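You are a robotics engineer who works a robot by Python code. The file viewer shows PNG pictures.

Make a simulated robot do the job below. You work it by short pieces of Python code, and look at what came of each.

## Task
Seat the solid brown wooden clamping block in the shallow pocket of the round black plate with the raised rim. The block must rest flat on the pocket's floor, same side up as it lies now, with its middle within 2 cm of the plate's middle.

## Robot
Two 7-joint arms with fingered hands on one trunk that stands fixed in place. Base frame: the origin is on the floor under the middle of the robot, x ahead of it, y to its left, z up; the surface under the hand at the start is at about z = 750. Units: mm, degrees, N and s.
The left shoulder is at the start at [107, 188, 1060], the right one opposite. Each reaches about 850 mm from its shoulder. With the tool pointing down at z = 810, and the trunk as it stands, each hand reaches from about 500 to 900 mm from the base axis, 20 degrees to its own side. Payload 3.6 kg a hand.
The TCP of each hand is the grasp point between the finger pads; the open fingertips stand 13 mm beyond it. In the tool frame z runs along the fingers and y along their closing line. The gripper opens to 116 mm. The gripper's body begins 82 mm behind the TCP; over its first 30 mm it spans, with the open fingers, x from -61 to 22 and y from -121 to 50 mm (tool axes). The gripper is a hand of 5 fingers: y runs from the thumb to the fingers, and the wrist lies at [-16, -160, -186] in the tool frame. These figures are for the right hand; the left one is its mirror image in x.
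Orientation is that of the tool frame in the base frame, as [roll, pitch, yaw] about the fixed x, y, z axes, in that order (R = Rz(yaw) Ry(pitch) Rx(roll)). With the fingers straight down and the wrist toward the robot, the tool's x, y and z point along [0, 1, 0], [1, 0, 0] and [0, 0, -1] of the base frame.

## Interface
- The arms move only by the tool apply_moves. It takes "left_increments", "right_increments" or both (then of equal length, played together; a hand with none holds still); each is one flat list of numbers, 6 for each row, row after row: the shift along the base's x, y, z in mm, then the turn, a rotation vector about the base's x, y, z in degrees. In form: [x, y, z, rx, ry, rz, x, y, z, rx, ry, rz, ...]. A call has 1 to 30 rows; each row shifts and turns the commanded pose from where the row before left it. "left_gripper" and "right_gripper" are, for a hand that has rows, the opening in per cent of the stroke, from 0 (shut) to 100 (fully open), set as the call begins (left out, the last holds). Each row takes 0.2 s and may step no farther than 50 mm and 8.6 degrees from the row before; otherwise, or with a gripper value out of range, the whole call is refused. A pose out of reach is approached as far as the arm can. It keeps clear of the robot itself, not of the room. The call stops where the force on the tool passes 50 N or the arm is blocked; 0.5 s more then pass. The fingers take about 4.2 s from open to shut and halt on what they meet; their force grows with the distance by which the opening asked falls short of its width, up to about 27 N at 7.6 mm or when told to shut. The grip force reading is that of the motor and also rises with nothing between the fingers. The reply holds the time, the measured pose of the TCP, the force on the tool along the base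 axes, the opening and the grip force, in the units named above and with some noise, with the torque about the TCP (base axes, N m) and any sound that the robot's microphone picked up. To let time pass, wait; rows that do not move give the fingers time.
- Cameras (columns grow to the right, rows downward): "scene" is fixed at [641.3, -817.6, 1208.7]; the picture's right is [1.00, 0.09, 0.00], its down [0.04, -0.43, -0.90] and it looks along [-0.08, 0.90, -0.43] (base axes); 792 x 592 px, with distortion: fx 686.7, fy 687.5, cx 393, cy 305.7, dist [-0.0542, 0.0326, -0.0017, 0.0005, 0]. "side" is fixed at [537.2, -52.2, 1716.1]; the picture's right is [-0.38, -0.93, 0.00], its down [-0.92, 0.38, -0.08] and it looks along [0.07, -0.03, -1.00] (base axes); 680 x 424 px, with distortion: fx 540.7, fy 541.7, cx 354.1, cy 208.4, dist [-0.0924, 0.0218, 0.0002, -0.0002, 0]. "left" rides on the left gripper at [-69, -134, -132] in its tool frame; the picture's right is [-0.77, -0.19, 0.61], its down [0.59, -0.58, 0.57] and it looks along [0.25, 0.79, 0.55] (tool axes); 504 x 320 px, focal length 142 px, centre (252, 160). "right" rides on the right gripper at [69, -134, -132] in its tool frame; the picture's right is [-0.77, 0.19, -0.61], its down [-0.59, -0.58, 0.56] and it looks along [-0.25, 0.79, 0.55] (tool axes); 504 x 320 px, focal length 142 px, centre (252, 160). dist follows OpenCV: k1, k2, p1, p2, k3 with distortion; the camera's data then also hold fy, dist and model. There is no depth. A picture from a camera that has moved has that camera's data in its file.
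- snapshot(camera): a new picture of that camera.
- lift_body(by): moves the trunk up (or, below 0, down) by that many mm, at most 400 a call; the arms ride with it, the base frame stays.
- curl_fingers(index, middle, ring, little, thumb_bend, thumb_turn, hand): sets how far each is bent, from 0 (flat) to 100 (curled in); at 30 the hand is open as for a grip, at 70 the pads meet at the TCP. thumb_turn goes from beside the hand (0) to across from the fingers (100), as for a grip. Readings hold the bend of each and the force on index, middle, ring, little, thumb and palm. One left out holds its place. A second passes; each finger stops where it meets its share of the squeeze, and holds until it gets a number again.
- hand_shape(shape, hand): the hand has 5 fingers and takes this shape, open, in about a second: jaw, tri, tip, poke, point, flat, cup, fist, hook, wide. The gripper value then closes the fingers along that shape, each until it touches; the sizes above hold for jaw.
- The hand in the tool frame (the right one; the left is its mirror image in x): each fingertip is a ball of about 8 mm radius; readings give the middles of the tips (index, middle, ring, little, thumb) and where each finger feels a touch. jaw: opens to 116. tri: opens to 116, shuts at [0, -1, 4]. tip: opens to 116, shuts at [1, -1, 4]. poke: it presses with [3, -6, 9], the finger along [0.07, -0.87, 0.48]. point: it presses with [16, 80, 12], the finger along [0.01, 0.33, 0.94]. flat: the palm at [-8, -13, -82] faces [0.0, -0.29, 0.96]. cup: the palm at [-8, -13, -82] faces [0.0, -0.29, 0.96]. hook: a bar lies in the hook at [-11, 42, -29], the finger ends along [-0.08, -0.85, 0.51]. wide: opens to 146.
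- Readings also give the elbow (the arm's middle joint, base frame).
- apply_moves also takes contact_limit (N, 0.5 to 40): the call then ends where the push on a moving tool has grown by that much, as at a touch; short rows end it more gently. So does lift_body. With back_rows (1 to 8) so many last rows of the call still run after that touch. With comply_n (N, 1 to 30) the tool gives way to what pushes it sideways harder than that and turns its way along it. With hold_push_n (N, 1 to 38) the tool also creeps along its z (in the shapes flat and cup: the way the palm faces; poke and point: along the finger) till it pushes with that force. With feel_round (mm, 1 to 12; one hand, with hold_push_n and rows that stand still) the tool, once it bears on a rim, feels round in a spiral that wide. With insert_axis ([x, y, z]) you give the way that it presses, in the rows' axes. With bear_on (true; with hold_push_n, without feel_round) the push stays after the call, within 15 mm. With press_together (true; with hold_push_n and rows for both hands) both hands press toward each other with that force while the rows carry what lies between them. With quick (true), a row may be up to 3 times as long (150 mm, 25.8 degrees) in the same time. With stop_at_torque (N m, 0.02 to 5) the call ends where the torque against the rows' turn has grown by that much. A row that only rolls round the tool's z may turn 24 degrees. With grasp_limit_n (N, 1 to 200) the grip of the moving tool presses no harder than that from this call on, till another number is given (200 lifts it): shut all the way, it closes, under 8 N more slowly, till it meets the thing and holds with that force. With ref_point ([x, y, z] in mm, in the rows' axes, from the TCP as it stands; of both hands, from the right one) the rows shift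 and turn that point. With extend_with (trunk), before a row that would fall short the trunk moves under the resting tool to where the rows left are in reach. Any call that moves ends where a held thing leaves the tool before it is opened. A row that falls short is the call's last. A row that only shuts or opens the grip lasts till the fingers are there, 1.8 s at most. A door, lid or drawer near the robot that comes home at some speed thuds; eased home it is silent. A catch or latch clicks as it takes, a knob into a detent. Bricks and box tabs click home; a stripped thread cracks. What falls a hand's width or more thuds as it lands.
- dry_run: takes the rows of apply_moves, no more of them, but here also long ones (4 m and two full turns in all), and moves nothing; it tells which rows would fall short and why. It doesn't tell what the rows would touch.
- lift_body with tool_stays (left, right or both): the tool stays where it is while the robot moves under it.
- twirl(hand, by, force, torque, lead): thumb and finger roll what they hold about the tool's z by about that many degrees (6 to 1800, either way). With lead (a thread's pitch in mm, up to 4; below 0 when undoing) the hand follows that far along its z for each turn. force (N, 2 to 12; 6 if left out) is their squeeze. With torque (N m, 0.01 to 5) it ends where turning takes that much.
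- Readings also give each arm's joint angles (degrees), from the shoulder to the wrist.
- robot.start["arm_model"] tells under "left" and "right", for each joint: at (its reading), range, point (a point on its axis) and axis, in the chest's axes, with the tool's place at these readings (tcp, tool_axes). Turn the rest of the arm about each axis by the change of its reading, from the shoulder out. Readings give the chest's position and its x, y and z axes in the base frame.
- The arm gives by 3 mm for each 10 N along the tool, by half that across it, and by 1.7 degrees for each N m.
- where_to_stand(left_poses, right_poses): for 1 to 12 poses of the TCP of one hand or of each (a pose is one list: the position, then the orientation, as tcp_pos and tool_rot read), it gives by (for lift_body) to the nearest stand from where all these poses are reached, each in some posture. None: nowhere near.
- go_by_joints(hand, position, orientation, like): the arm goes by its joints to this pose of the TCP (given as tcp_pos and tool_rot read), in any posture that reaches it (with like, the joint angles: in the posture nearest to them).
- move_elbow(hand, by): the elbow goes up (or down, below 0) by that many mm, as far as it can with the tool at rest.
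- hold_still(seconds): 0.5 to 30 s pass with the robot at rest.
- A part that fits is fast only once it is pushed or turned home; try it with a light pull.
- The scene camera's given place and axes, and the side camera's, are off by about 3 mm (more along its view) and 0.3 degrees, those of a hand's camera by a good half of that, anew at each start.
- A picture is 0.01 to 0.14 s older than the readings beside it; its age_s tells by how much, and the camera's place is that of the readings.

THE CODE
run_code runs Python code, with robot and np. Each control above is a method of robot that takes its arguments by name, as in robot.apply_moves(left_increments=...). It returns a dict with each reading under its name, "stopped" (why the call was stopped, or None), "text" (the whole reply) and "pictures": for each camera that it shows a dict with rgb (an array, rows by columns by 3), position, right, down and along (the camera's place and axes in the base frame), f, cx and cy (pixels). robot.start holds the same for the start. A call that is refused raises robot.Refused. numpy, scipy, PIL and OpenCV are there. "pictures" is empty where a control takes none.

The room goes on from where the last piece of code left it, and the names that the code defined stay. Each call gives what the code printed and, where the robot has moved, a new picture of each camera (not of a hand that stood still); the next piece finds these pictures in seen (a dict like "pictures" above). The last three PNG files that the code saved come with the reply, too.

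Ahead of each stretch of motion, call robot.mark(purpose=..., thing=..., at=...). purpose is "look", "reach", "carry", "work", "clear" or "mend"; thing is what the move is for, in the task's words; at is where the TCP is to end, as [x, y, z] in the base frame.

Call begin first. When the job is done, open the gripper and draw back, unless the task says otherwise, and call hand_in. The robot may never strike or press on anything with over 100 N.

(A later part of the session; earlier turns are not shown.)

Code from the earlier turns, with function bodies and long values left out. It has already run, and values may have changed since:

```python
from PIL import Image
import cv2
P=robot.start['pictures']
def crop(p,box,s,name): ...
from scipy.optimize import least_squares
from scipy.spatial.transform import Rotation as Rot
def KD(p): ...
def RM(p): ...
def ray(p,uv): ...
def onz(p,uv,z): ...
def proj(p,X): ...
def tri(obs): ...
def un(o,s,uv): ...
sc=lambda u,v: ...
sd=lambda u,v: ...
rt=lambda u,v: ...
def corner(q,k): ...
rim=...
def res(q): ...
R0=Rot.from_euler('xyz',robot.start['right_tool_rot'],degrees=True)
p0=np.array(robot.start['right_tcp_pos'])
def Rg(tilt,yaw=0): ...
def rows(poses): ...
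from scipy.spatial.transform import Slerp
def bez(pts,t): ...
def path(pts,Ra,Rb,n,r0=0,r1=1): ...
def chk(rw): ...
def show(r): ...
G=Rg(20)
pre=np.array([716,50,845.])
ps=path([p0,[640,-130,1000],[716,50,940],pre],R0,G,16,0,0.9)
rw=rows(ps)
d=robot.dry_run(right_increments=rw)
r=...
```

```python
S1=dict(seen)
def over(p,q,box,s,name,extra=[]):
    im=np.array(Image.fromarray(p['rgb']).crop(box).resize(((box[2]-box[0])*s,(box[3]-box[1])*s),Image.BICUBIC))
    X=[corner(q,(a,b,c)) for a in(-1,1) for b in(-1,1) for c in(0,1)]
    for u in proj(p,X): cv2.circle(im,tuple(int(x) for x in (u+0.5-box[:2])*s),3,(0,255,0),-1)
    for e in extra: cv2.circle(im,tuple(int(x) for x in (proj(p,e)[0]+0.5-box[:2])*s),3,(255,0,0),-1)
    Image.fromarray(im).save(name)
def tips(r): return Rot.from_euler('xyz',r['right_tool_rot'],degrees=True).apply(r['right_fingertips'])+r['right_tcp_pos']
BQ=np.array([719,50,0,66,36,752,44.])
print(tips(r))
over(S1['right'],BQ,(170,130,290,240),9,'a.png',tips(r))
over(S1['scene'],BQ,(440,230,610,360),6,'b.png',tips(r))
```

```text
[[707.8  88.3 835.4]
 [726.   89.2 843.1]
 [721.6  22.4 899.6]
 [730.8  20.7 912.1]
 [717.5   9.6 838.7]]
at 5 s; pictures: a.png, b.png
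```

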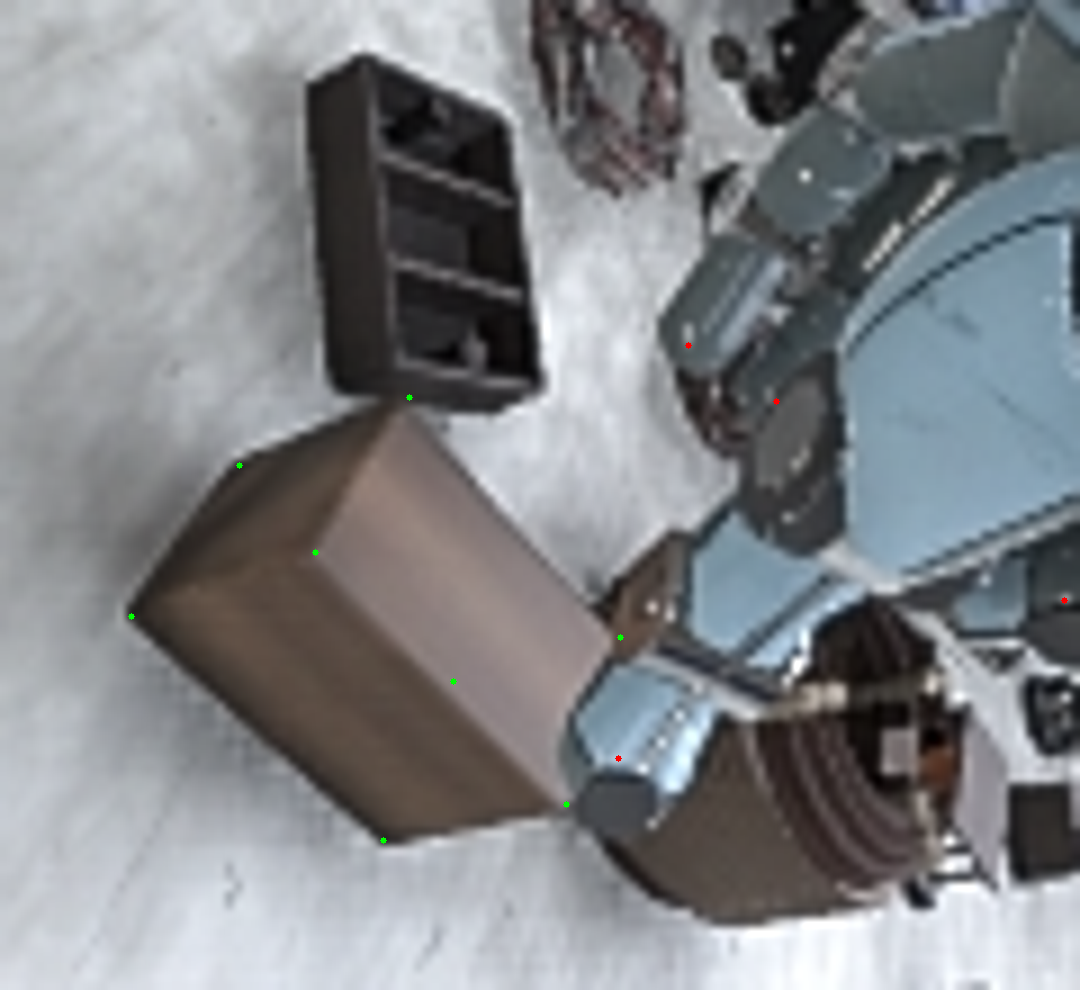

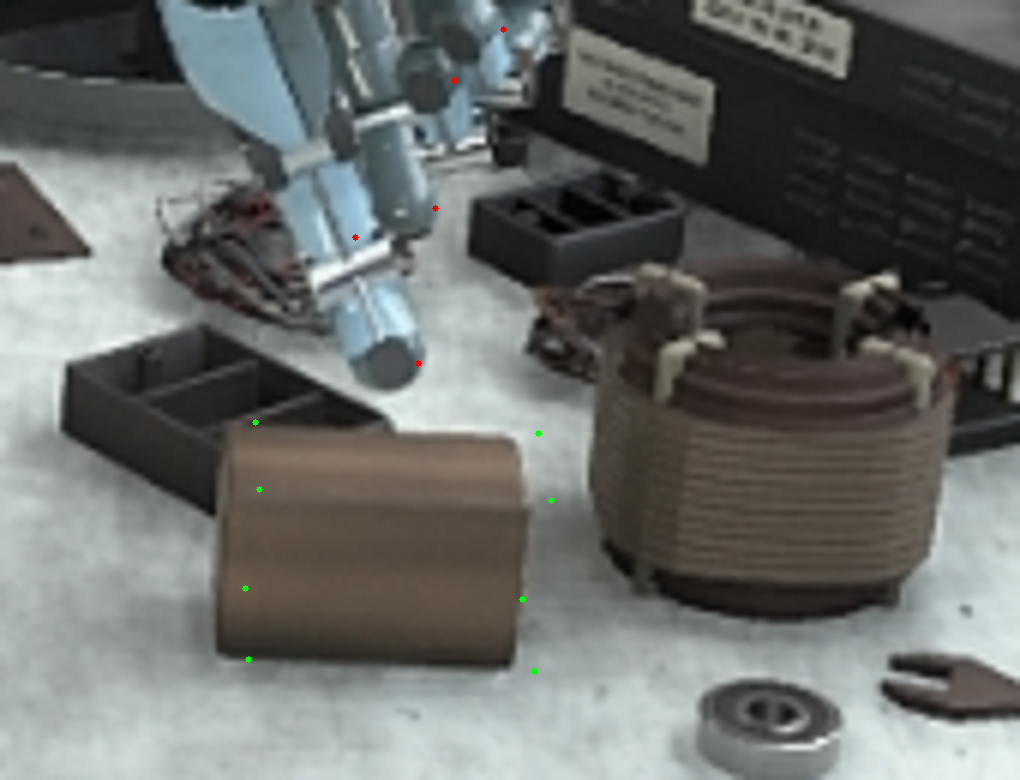

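```python
robot.mark(purpose='reach',thing='brown wooden clamping block',at=[717.5,50,782])
rw=[0.5,0,-12,0,0,0, 0.5,0,-19,0,0,0, 0.5,0,-17,0,0,0, 0,0,-10,0,0,0, 0,0,-4,0,0,0]
r=robot.apply_moves(right_increments=rw); show(r)
if r['stopped'] is None and max(r['right_finger forces'])<1 and np.linalg.norm(r['right_contact_force'])<4:
    r=robot.apply_moves(right_increments=[0]*6,right_gripper=0,grasp_limit_n=15); show(r); print(tips(r))
```

```text
stopped None
time: 6.2
right_tcp_pos: [717.7, 50.8, 784.1]
right_tool_rot: [179.8, 19.9, -179.9]
right_contact_force: [0.4, -0.1, 0.0]
right_wrist_torque: [0.0, -0.04, -0.03]
right_finger_gap: 63.1
right_grip_force: 0.0
right_shape: tri
right_bend: [48.0, 48.0, 95.0, 96.0, 48.0, 100.0]
right_finger forces: [0.1, 0.0, 0.1, 0.1, 0.3, 0.0]
right_fingertips: [[10.2, 38.6, 4.8], [-9.5, 39.5, 3.8], [-24.5, -27.1, -51.1], [-37.4, -28.8, -59.7], [0.1, -40.1, 4.7]]
right_joint angles: [77.3, 23.3, -35.5, 45.3, 90.9, -61.9, -81.5]
right_elbow: [401.0, -218.6, 955.2]
right joints allow a turn about the tool's z of: [140.0, 0.0]
trunk travel left (down, up): [-247.0, 515.0]
chest position: [65.1, 0.0, 1054.2]
chest axes: [[0.9762, -0.0001, -0.2167], [0.0, 1.0, -0.0001], [0.2167, 0.0001, 0.9762]]
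stopped None
time: 8.1
right_tcp_pos: [718.0, 52.6, 783.9]
right_tool_rot: [179.7, 19.9, -180.0]
right_contact_force: [1.1, 0.8, 0.3]
right_mean force: [0.01, 0.15, -0.02]
right_wrist_torque: [0.08, 0.01, 0.03]
right_finger_gap: 41.7
right_grip_force: 15.3
right_shape: tri
right_bend: [59.0, 60.0, 98.0, 99.0, 52.0, 100.0]
right_finger forces: [8.5, 7.6, 0.0, 0.0, 15.3, 0.0]
right_fingertips: [[8.8, 23.0, 4.7], [-9.8, 22.8, 4.0], [-25.0, -28.4, -57.6], [-37.0, -28.7, -65.8], [-0.4, -31.8, 6.4]]
right_touch: [[9.3, 18.1, 4.2], [-8.6, 18.2, 3.6], -, -, [2.4, -19.0, -14.1]]
right_joint angles: [77.4, 23.2, -35.4, 45.1, 91.0, -61.9, -81.6]
right_elbow: [399.7, -216.1, 957.2]
right joints allow a turn about the tool's z of: [140.0, 0.0]
trunk travel left (down, up): [-247.0, 515.0]
chest position: [65.0, 0.1, 1054.2]
chest axes: [[0.9763, 0.0001, -0.2166], [-0.0001, 1.0, -0.0002], [0.2166, 0.0002, 0.9763]]
[[711.3  75.6 776.6]
 [728.5  75.4 783.6]
 [722.   23.9 846.4]
 [730.4  23.6 858.2]
 [720.6  20.8 777.9]]
at 8 s; pictures: scene, right, side
```

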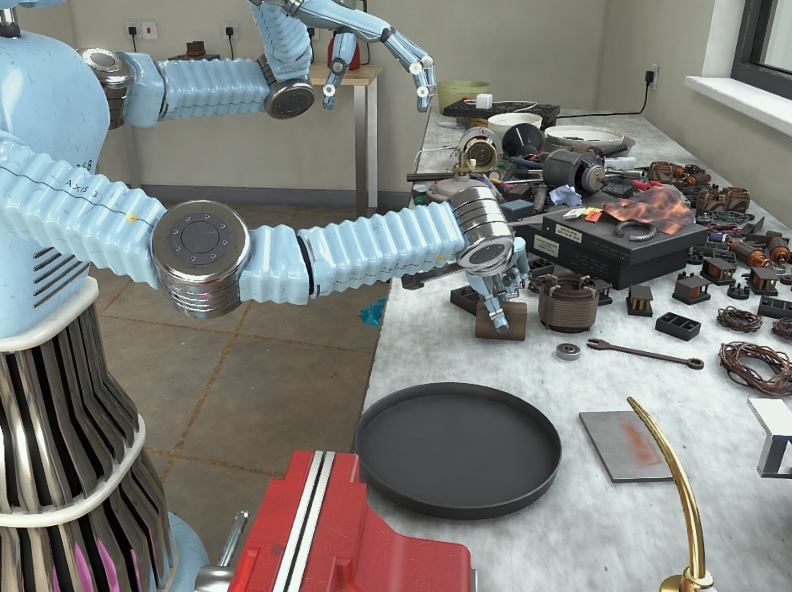

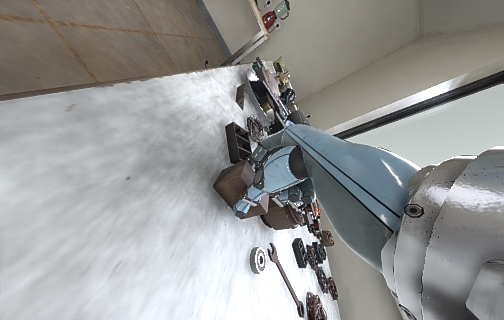

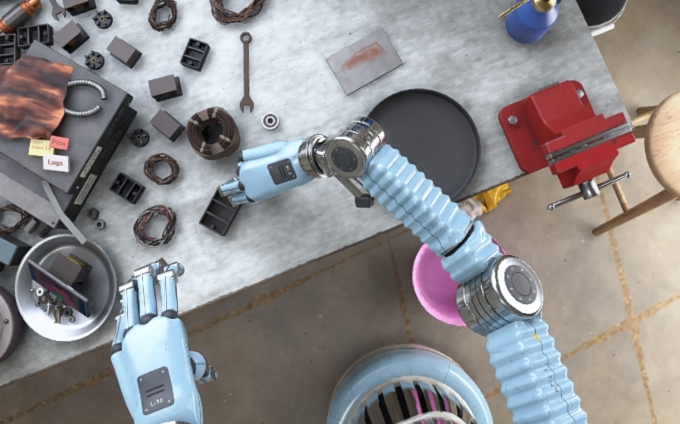

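```python
S2=dict(seen); rg=r
over(S2['right'],BQ,(195,130,295,230),10,'a.png',tips(r))
over(S2['scene'],BQ-[5.5,0,0,0,0,1,0],(450,270,560,360),9,'b.png',tips(r)-[5.5,0,1])
crop(S2['right'],(195,140,285,230),11,'c.png')
pl=robot.snapshot(camera='left'); print(pl.keys())
```

```text
dict_keys(['stopped', 'text', 'taken', 'pictures'])
at 8 s; pictures: a.png, b.png, c.png
```

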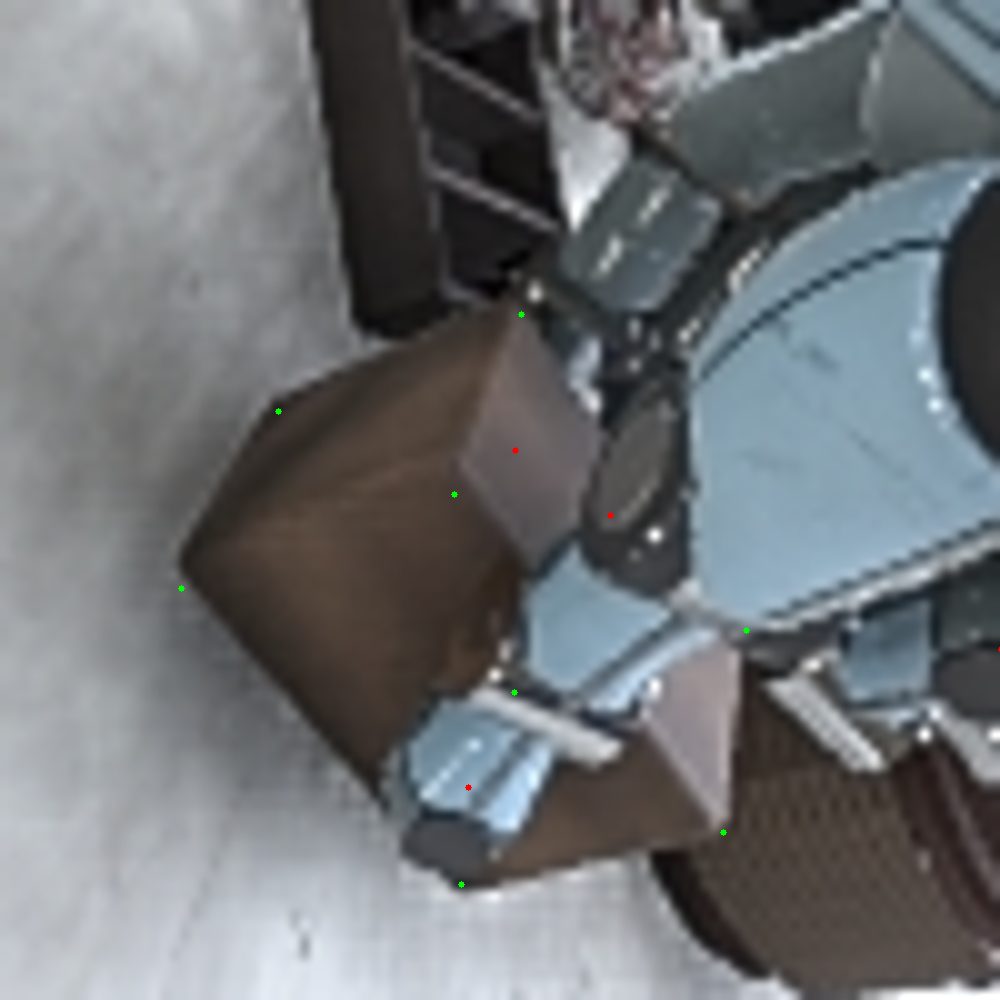

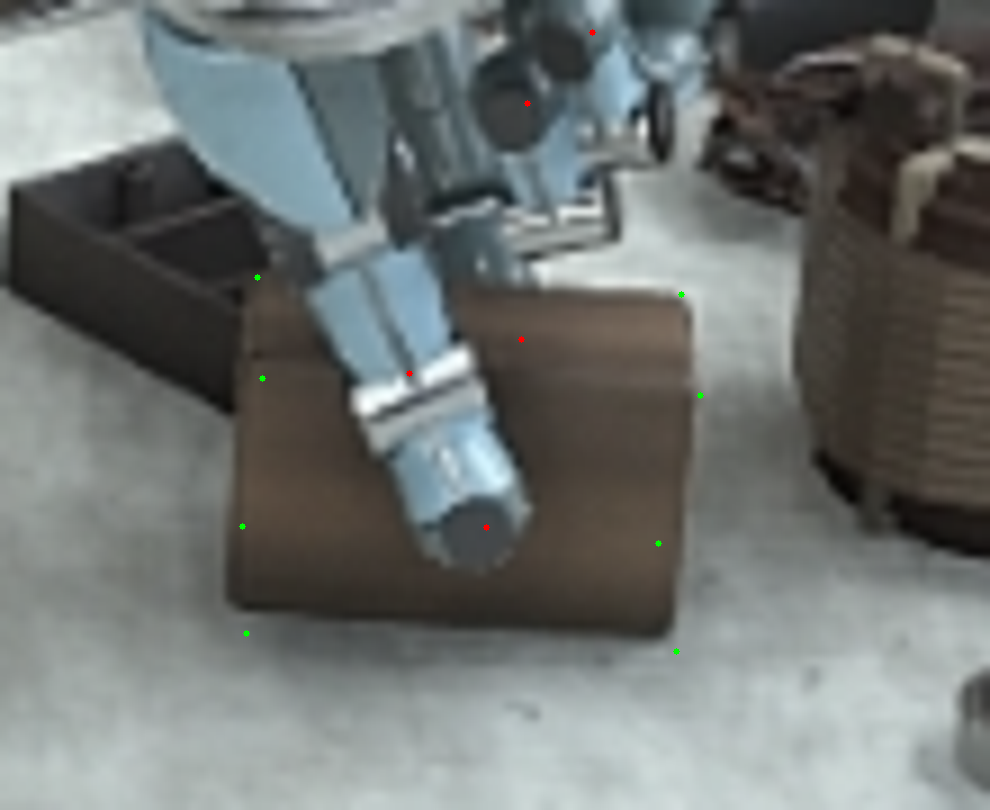

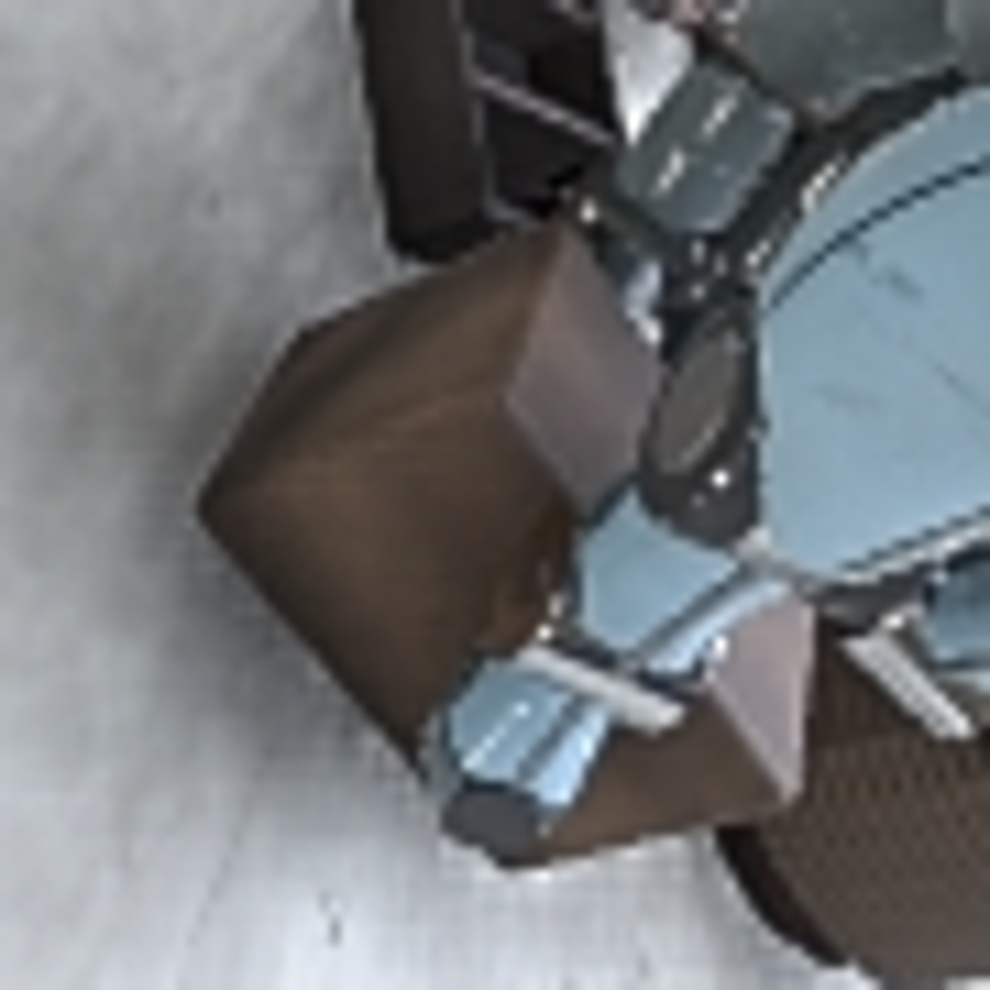

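```python
cur=np.array([717.5,50,783.]); Q=Rg(20,-60); tgt=np.array([658,-224,812.])
ps=path([cur,[714,48,885],[662,-205,890],tgt],G,Q,15,0.12,0.95); rw=rows(ps); chk(rw)
print(np.array([p for p,_ in ps]))
d=robot.dry_run(right_increments=rw); print(d['text'])
if 'every row is in reach' in d['text']:
    robot.mark(purpose='carry',thing='brown wooden clamping block',at=[658,-224,788])
    r=robot.apply_moves(right_increments=rw); show(r)
```

```text
15 25.911473603236484 5.560704355885086
[[ 717.5   50.   783. ]
 [ 717.1   49.2  791.6]
 [ 715.5   43.9  807.9]
 [ 711.7   28.2  828. ]
 [ 706.9    7.3  842.5]
 [ 701.8  -16.   852.6]
 [ 696.5  -40.4  859.4]
 [ 691.2  -65.4  863.6]
 [ 685.8  -90.7  865.5]
 [ 680.5 -116.   865.1]
 [ 675.2 -141.2  862.4]
 [ 670.  -166.   857. ]
 [ 665.1 -189.8  848. ]
 [ 660.7 -210.9  833.8]
 [ 658.6 -221.1  820.1]
 [ 658.  -224.   812. ]]
every row is in reach
right fingertips at the last pose, as now bent (base frame): [[675.0, -206.0, 805.0], [683.0, -220.0, 812.0], [636.0, -241.0, 876.0], [639.0, -249.0, 888.0], [632.0, -241.0, 807.0]]
stopped None
time: 11.9
right_tcp_pos: [658.7, -224.4, 814.4]
right_tool_rot: [-180.0, 20.3, 120.0]
right_contact_force: [0.2, 0.4, -2.0]
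right_wrist_torque: [0.02, 0.01, 0.0]
right_finger_gap: 41.2
right_grip_force: 15.3
right_shape: tri
right_bend: [59.0, 60.0, 100.0, 100.0, 52.0, 100.0]
right_finger forces: [8.3, 7.5, 0.0, 0.0, 15.6, 0.0]
right_fingertips: [[8.8, 23.0, 4.7], [-10.0, 22.1, 5.6], [-25.9, -24.8, -65.2], [-38.0, -27.1, -72.3], [-0.4, -31.8, 6.4]]
right_touch: [[8.7, 17.9, 3.9], [-9.8, 17.3, 3.6], -, -, [1.2, -19.9, -14.1]]
right_joint angles: [47.6, 63.1, -29.7, 106.9, 44.4, -57.0, 9.6]
right_elbow: [263.4, -436.7, 949.2]
right joints allow a turn about the tool's z of: [140.0, -80.0]
trunk travel left (down, up): [-247.0, 515.0]
chest position: [65.0, -0.2, 1055.9]
chest axes: [[0.9764, 0.0001, -0.2161], [-0.0001, 1.0, 0.0001], [0.2161, -0.0001, 0.9764]]
at 12 s; pictures: scene, right, side
```

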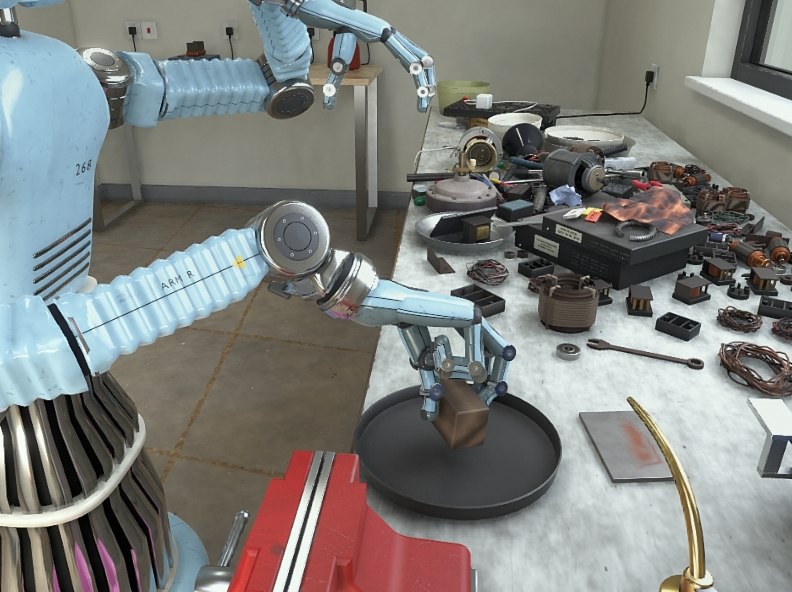

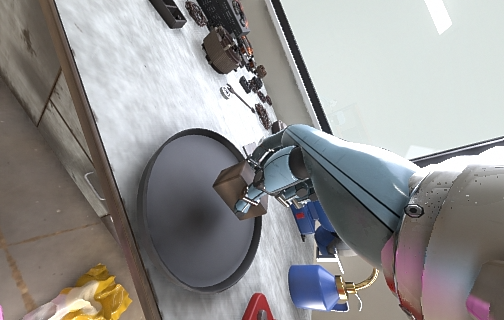

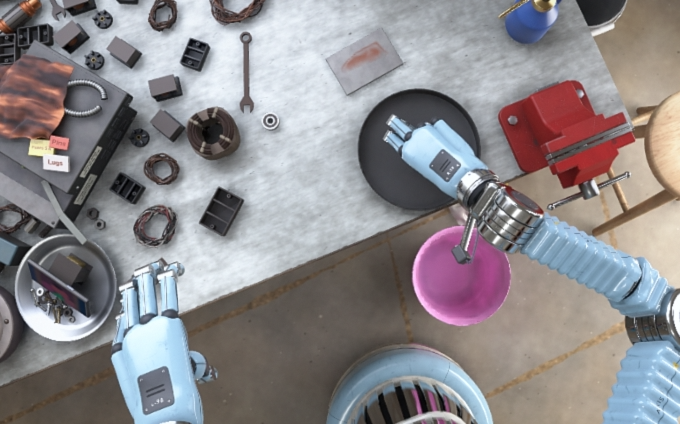

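```python
S3=dict(seen); r3=r
crop(S3['right'],(195,140,285,230),11,'a.png')
crop(S3['scene'],(410,360,520,460),10,'b.png')
crop(S3['right'],(125,115,285,305),5,'c.png')
```

```text
at 12 s; pictures: a.png, b.png, c.png
```

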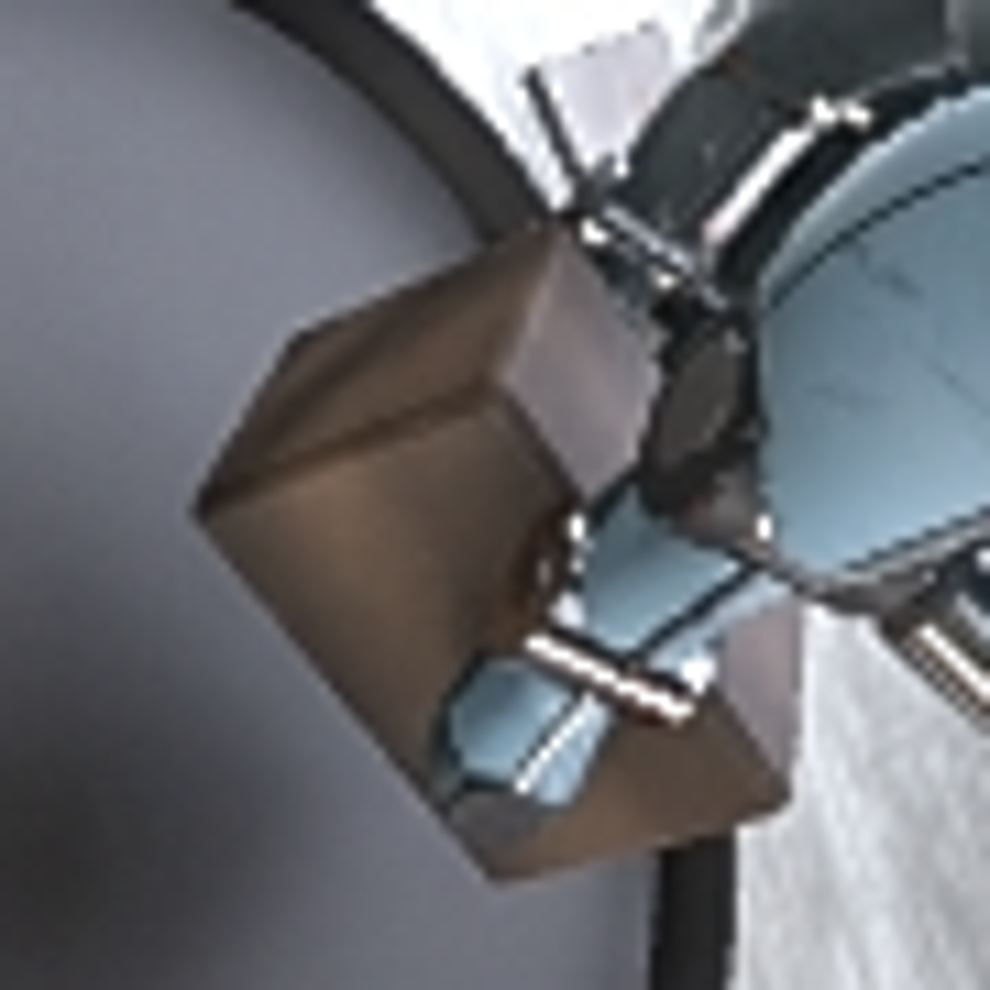

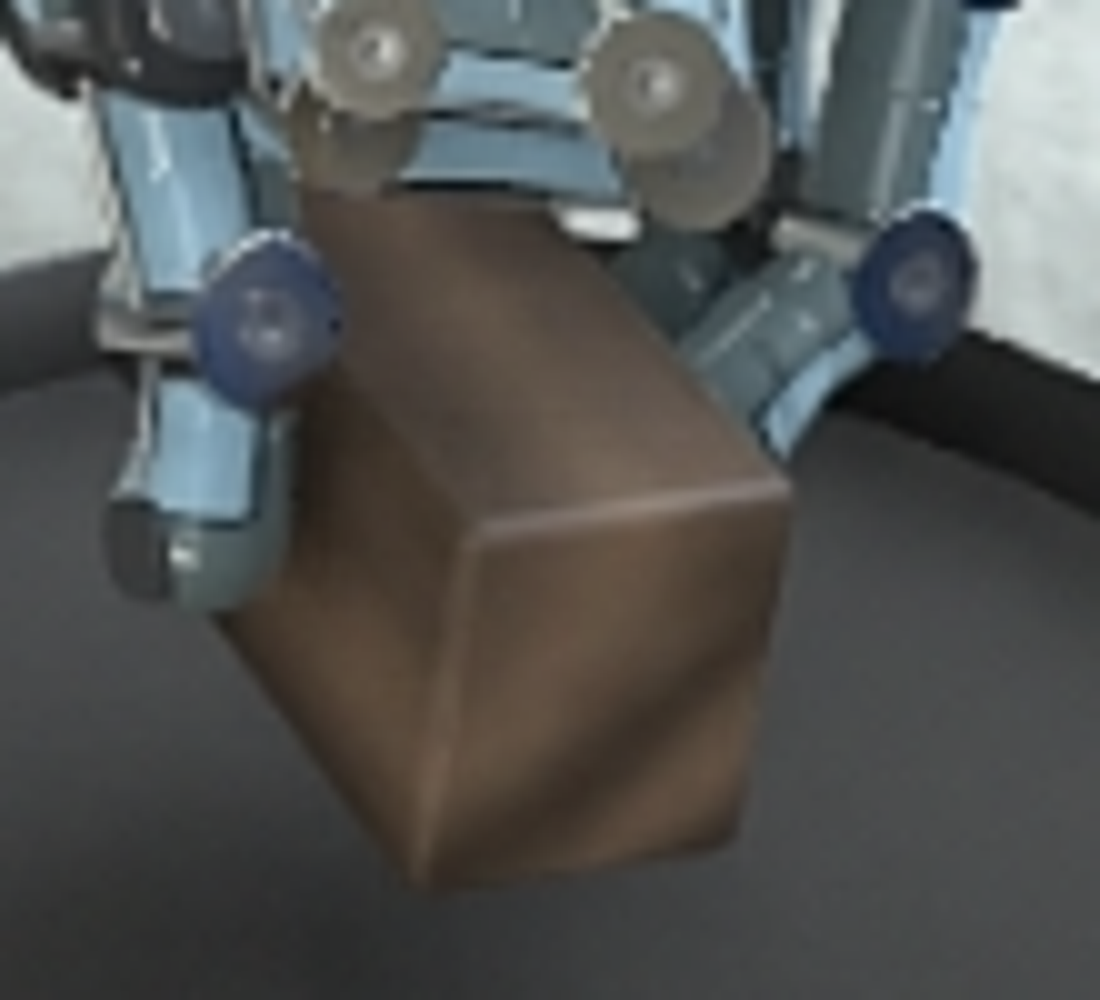

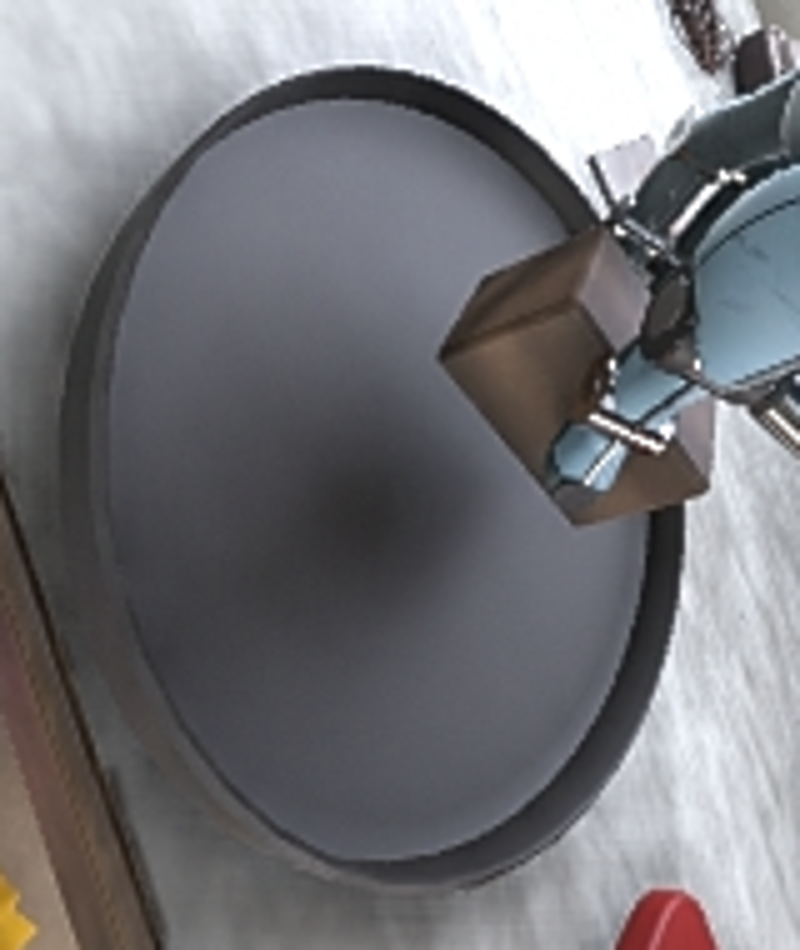

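```python
h=lambda u,v:un((195,140),11,(u,v)); s_=lambda u,v:un((410,360),10,(u,v))
H={(-1,-1,-1):h(190,513),(-1,1,-1):h(297,335),(-1,1,1):h(560,212),(-1,-1,1):h(495,385),(1,-1,-1):h(500,888),(1,-1,1):h(795,800)}
Sn={(1,-1,1):s_(470,530),(1,1,1):s_(795,480),(1,1,-1):s_(737,845),(1,-1,-1):s_(420,895)}
dim=np.array([67,36,44.])/2
def cn(q,k): return q[:3]+Rot.from_euler('xyz',q[3:6],degrees=True).apply(dim*k)
def res(q):
    return np.concatenate([proj(S3['right'],cn(q,k))[0]-u for k,u in H.items()]+[proj(S3['scene'],cn(q,k)+q[6:9])[0]-u for k,u in Sn.items()]+[(q[6:9]-[-4,0,0])*0.15])
f=least_squares(res,[658,-224,805,0,0,-60,0,0,0]); print(f.x,np.abs(f.fun).max()); bq=f.x
print('low',[cn(bq,(a,b,-1))[2].round(1) for a in(-1,1) for b in(-1,1)])
us=[un((125,115),5,u) for u in [(360,65),(500,118),(580,195),(685,530),(650,705),(560,835),(440,892),(105,470),(130,290),(190,160),(200,740)]]
for z in (772,774,776):
    X=np.array([onz(S3['right'],u,z) for u in us]); g=least_squares(lambda q:np.linalg.norm(X[:,:2]-q[:2],axis=1)-q[2],[660,-220,100]); print(z,g.x,np.abs(g.fun).max())
```

```text
[ 655.4 -224.   805.3   -4.6   -0.5  -64.2   -3.9    1.7   -1.5] 0.5770350694275521
low [np.float64(784.5), np.float64(781.6), np.float64(785.1), np.float64(782.2)]
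772 [ 658.  -225.   107.9] 2.6467642418559763
774 [ 655.7 -224.5  106.4] 2.6100803145450584
776 [ 653.3 -224.1  104.9] 2.573396006878994
at 12 s; pictures: none, as the robot has not moved
```

```python
dR=Rot.from_euler('z',bq[5],degrees=True)*Rot.from_euler('xyz',bq[3:6],degrees=True).inv(); rv=dR.as_rotvec(degrees=True)
tcp=np.array(r3['right_tcp_pos']); c=tcp+dR.apply(bq[:3]-tcp); dxy=np.array([658,-225])-c[:2]; print(rv,c,dxy)
rw=[]
for i in range(4): rw+=[dxy[0]/4,dxy[1]/4,-5.5,*(rv/4)]
for i in range(8): rw+=[0,0,-1.6,0,0,0]
robot.mark(purpose='carry',thing='brown wooden clamping block',at=[float(tcp[0]+dxy[0]),float(tcp[1]+dxy[1]),786])
r=robot.apply_moves(right_increments=[float(x) for x in rw],contact_limit=3); show(r)
```

```text
[ 2.5 -3.9  0. ] [ 656.  -223.6  805.1] [ 2.  -1.4]
stopped stopped in row 9 (right hand): the force on the tool changed by as much as was asked; the commanded pose now lies on the row's line, as far along as the tool got
time: 14.3
right_tcp_pos: [660.2, -225.9, 788.0]
right_tool_rot: [175.1, 19.8, 118.4]
right_contact_force: [-0.8, 1.3, -0.3]
right_wrist_torque: [0.0, -0.03, 0.02]
right_finger_gap: 41.2
right_grip_force: 15.3
right_shape: tri
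right_bend: [59.0, 60.0, 100.0, 100.0, 52.0, 100.0]
right_finger forces: [8.4, 7.8, 0.1, 0.0, 16.1, 0.0]
right_fingertips: [[8.8, 23.0, 4.7], [-10.0, 22.1, 5.6], [-25.9, -24.8, -65.2], [-38.0, -27.1, -72.3], [-0.4, -31.8, 6.4]]
right_touch: [[9.3, 18.6, 4.0], [-10.3, 16.6, 4.0], -, -, [1.6, -19.0, -14.2]]
right_joint angles: [41.6, 61.3, -28.6, 106.3, 38.8, -49.1, 11.1]
right_elbow: [250.3, -436.7, 928.1]
right joints allow a turn about the tool's z of: [140.0, -80.0]
trunk travel left (down, up): [-248.0, 515.0]
chest position: [64.8, -0.1, 1055.8]
chest axes: [[0.9764, 0.0, -0.216], [0.0, 1.0, 0.0001], [0.216, 0.0, 0.9764]]
stopped in row 9 (right hand): the force on the tool changed by as much as was asked; the commanded pose now lies on the row's line, as far along as the tool got
at 14 s; pictures: scene, right, side
```

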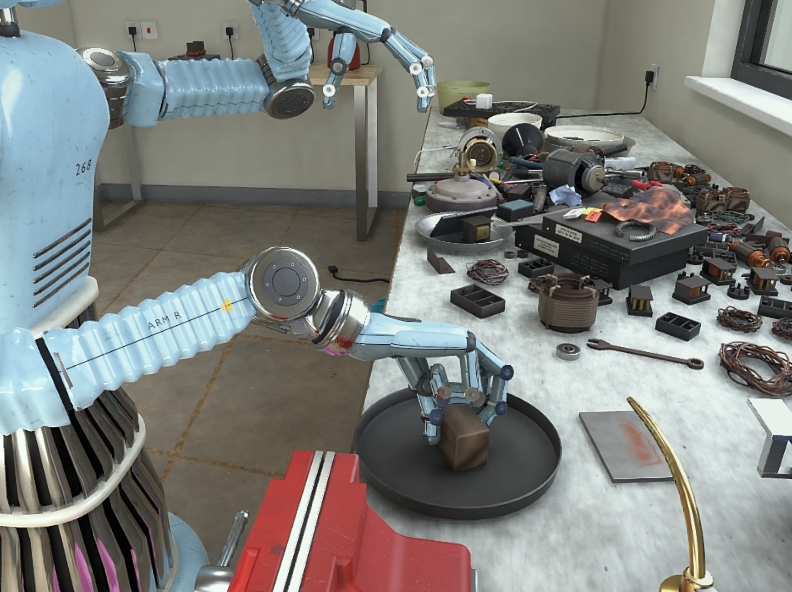

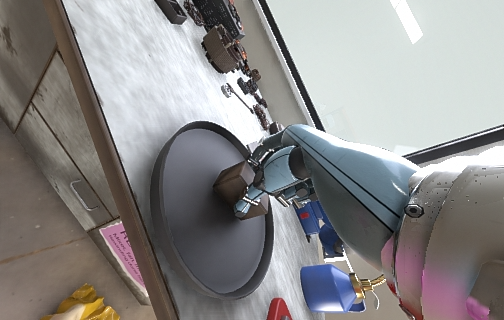

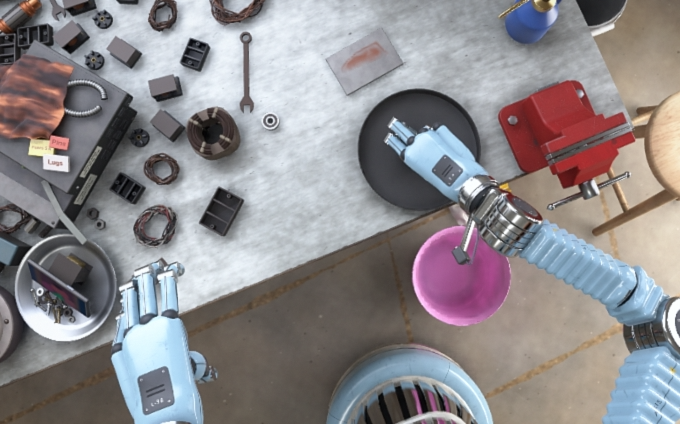

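```python
cur=np.array(r['right_tcp_pos']); Rc=Rot.from_euler('xyz',r['right_tool_rot'],degrees=True)
end=np.array([590,-250,940.])
ps=path([cur,cur+[0,0,70],cur+[0,0,115],end],Rc,Rc,9); rw=rows(ps); chk(rw)
d=robot.dry_run(right_increments=rw); print(d['text'])
robot.mark(purpose='clear',thing='brown wooden clamping block',at=[float(x) for x in end])
r=robot.apply_moves(right_increments=[0]*6,right_gripper=65); show(r)
if r['right_finger_gap']>65 and max(r['right_finger forces'])<1 and 'every row is in reach' in d['text']:
    r=robot.apply_moves(right_increments=rw); show(r)
```

```text
9 26.076524714156708 0.0
every row is in reach
right fingertips at the last pose, as now bent (base frame): [[607.0, -231.0, 933.0], [615.0, -248.0, 940.0], [565.0, -267.0, 1007.0], [567.0, -276.0, 1017.0], [564.0, -267.0, 931.0]]
stopped None
time: 15.8
right_tcp_pos: [660.0, -225.6, 787.5]
right_tool_rot: [175.2, 19.8, 118.4]
right_contact_force: [0.4, 0.2, -0.6]
right_mean force: [0.17, 0.1, -0.09]
right_wrist_torque: [-0.01, -0.02, -0.02]
right_finger_gap: 75.0
right_grip_force: 0.2
right_shape: tri
right_bend: [44.0, 44.0, 96.0, 96.0, 45.0, 99.0]
right_finger forces: [0.0, 0.0, 0.0, 0.0, 0.1, 0.1]
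right_fingertips: [[8.9, 45.9, 4.0], [-10.0, 46.1, 3.9], [-24.7, -27.4, -53.8], [-37.8, -29.0, -60.6], [0.3, -45.9, 4.9]]
right_joint angles: [41.5, 61.4, -28.6, 106.4, 38.7, -49.1, 11.2]
right_elbow: [250.3, -436.7, 928.1]
right joints allow a turn about the tool's z of: [140.0, -80.0]
trunk travel left (down, up): [-248.0, 515.0]
chest position: [64.8, -0.1, 1055.9]
chest axes: [[0.9764, 0.0, -0.2159], [0.0, 1.0, 0.0001], [0.2159, -0.0001, 0.9764]]
stopped None
time: 18.2
right_tcp_pos: [588.9, -247.9, 939.3]
right_tool_rot: [175.1, 19.8, 118.4]
right_contact_force: [0.1, -0.2, -0.3]
right_wrist_torque: [0.04, -0.01, 0.0]
right_finger_gap: 75.0
right_grip_force: 0.1
right_shape: tri
right_bend: [44.0, 44.0, 95.0, 96.0, 45.0, 99.0]
right_finger forces: [0.0, 0.1, 0.0, 0.0, 0.0, 0.0]
right_fingertips: [[8.9, 45.9, 4.0], [-10.0, 46.1, 3.9], [-26.4, -26.1, -50.6], [-37.8, -29.0, -60.6], [0.3, -45.9, 4.9]]
right_joint angles: [41.3, 81.9, -12.3, 123.3, 60.8, -59.8, 14.9]
right_elbow: [209.2, -481.6, 1030.3]
right joints allow a turn about the tool's z of: [60.0, -100.0]
trunk travel left (down, up): [-248.0, 515.0]
chest position: [64.9, -0.2, 1055.9]
chest axes: [[0.9764, 0.0, -0.216], [0.0, 1.0, 0.0001], [0.216, -0.0001, 0.9764]]
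at 18 s; pictures: scene, right, side
```

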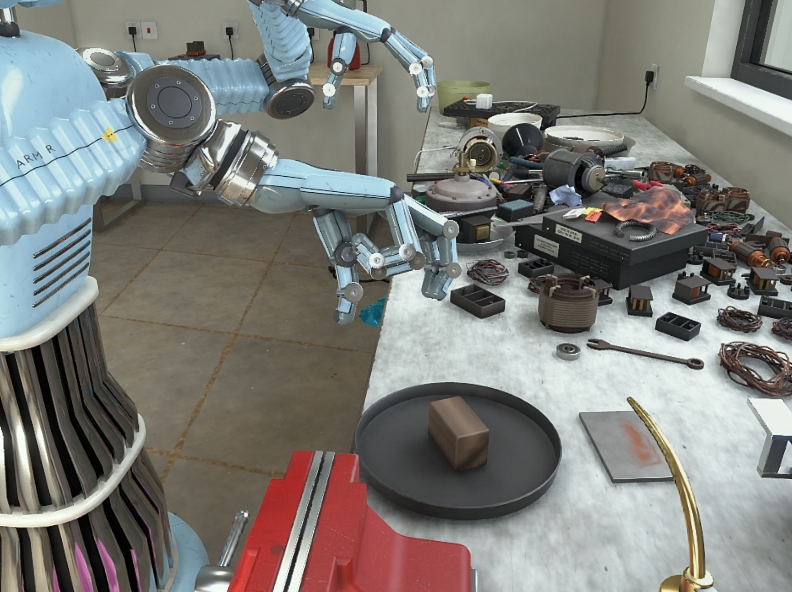

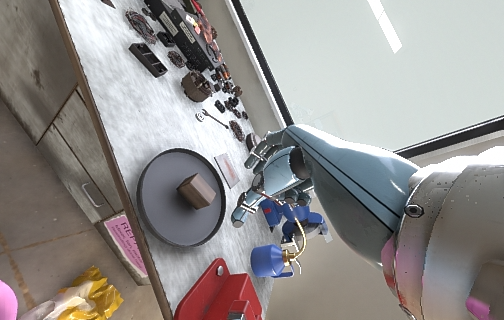

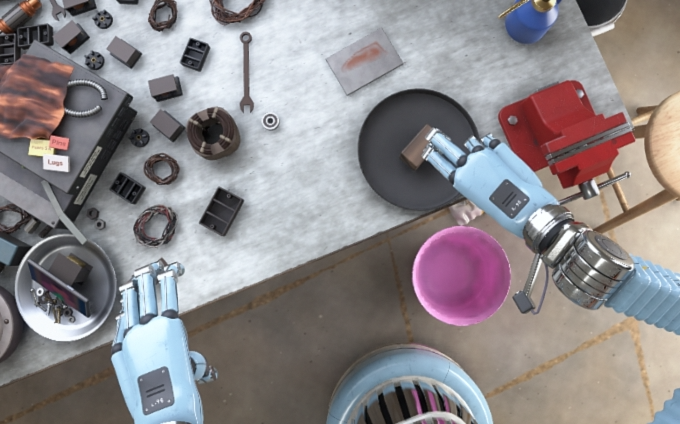

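```python
F=dict(seen)
over(F['scene'],[653.4,-225.5,-64,67,36,755,44],(400,380,520,490),8,'a.png')
over(F['side'],[658,-225.3,-64,67,36,756,44],(380,105,460,185),11,'b.png')
df=np.abs(F['side']['rgb'].astype(int)-P['side']['rgb']).max(2); Image.fromarray(np.clip(df*3,0,255).astype('uint8')).save('c.png')
```

```text
at 18 s; pictures: a.png, b.png, c.png
```

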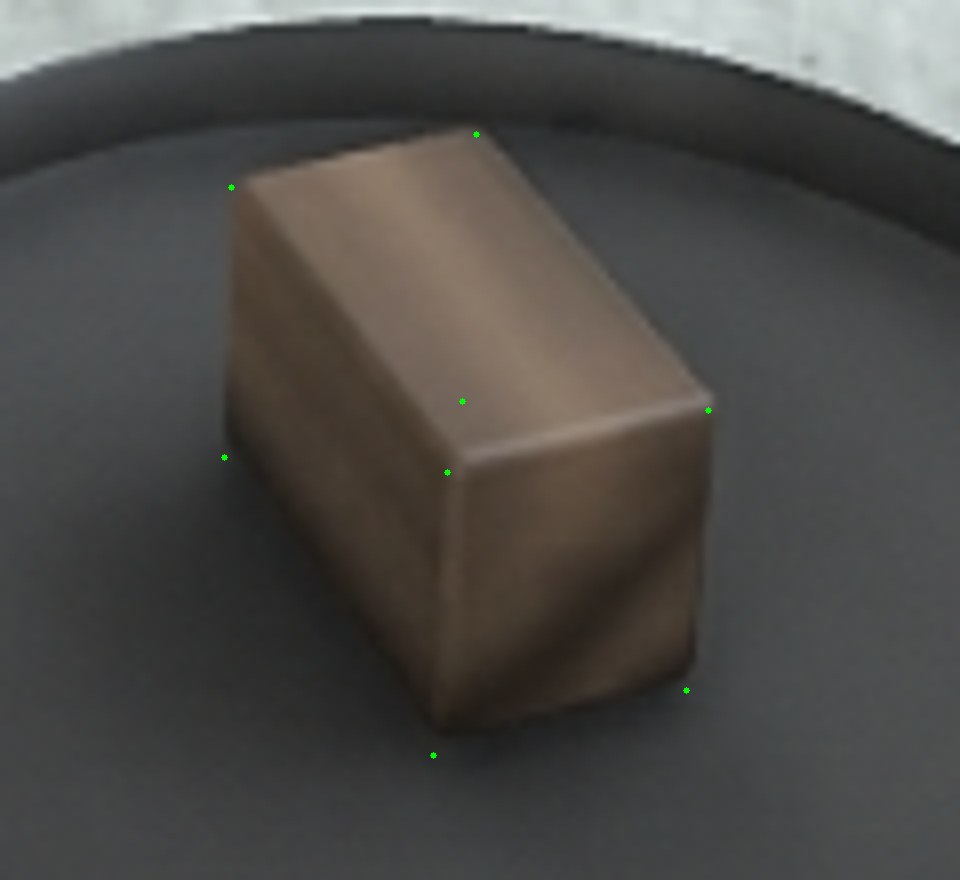

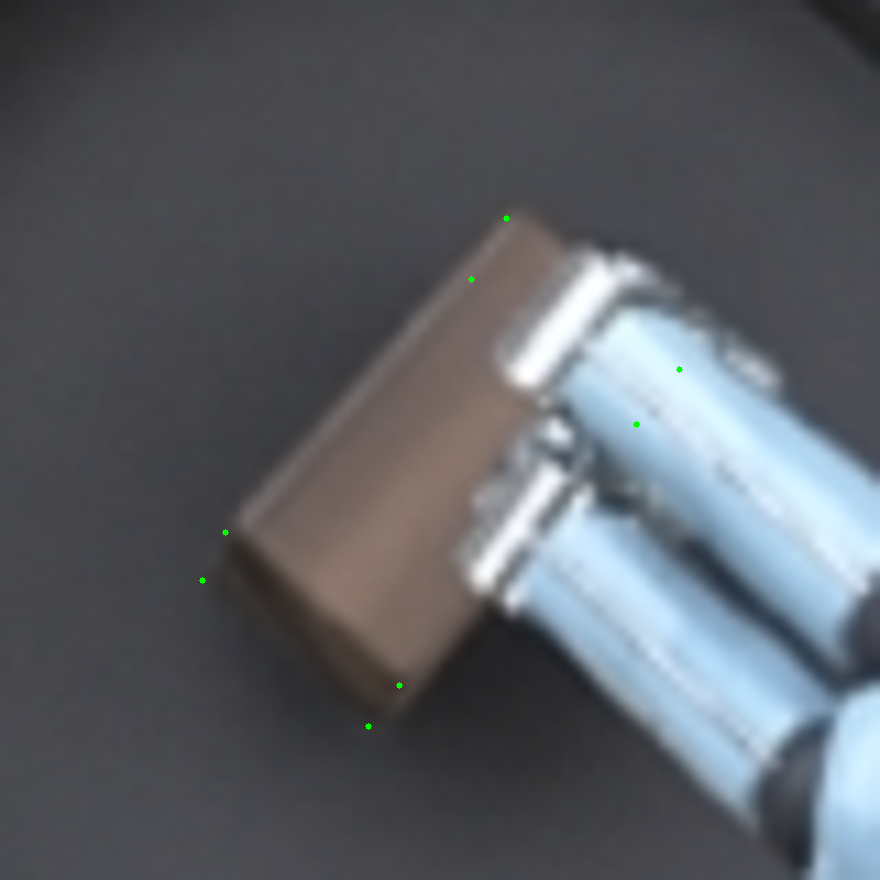

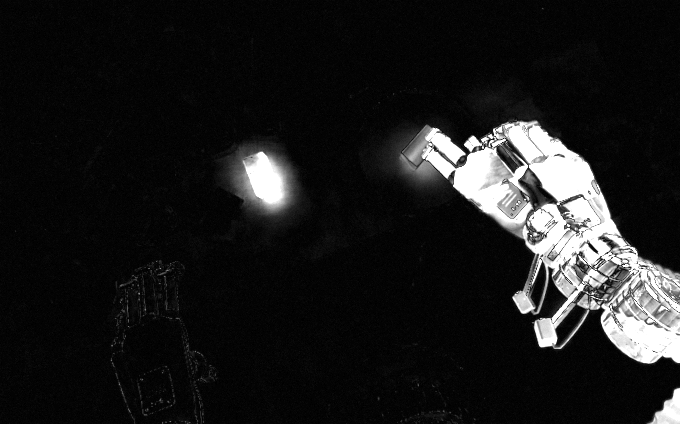

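Request:
hand_in()

```text
Handed in.
```

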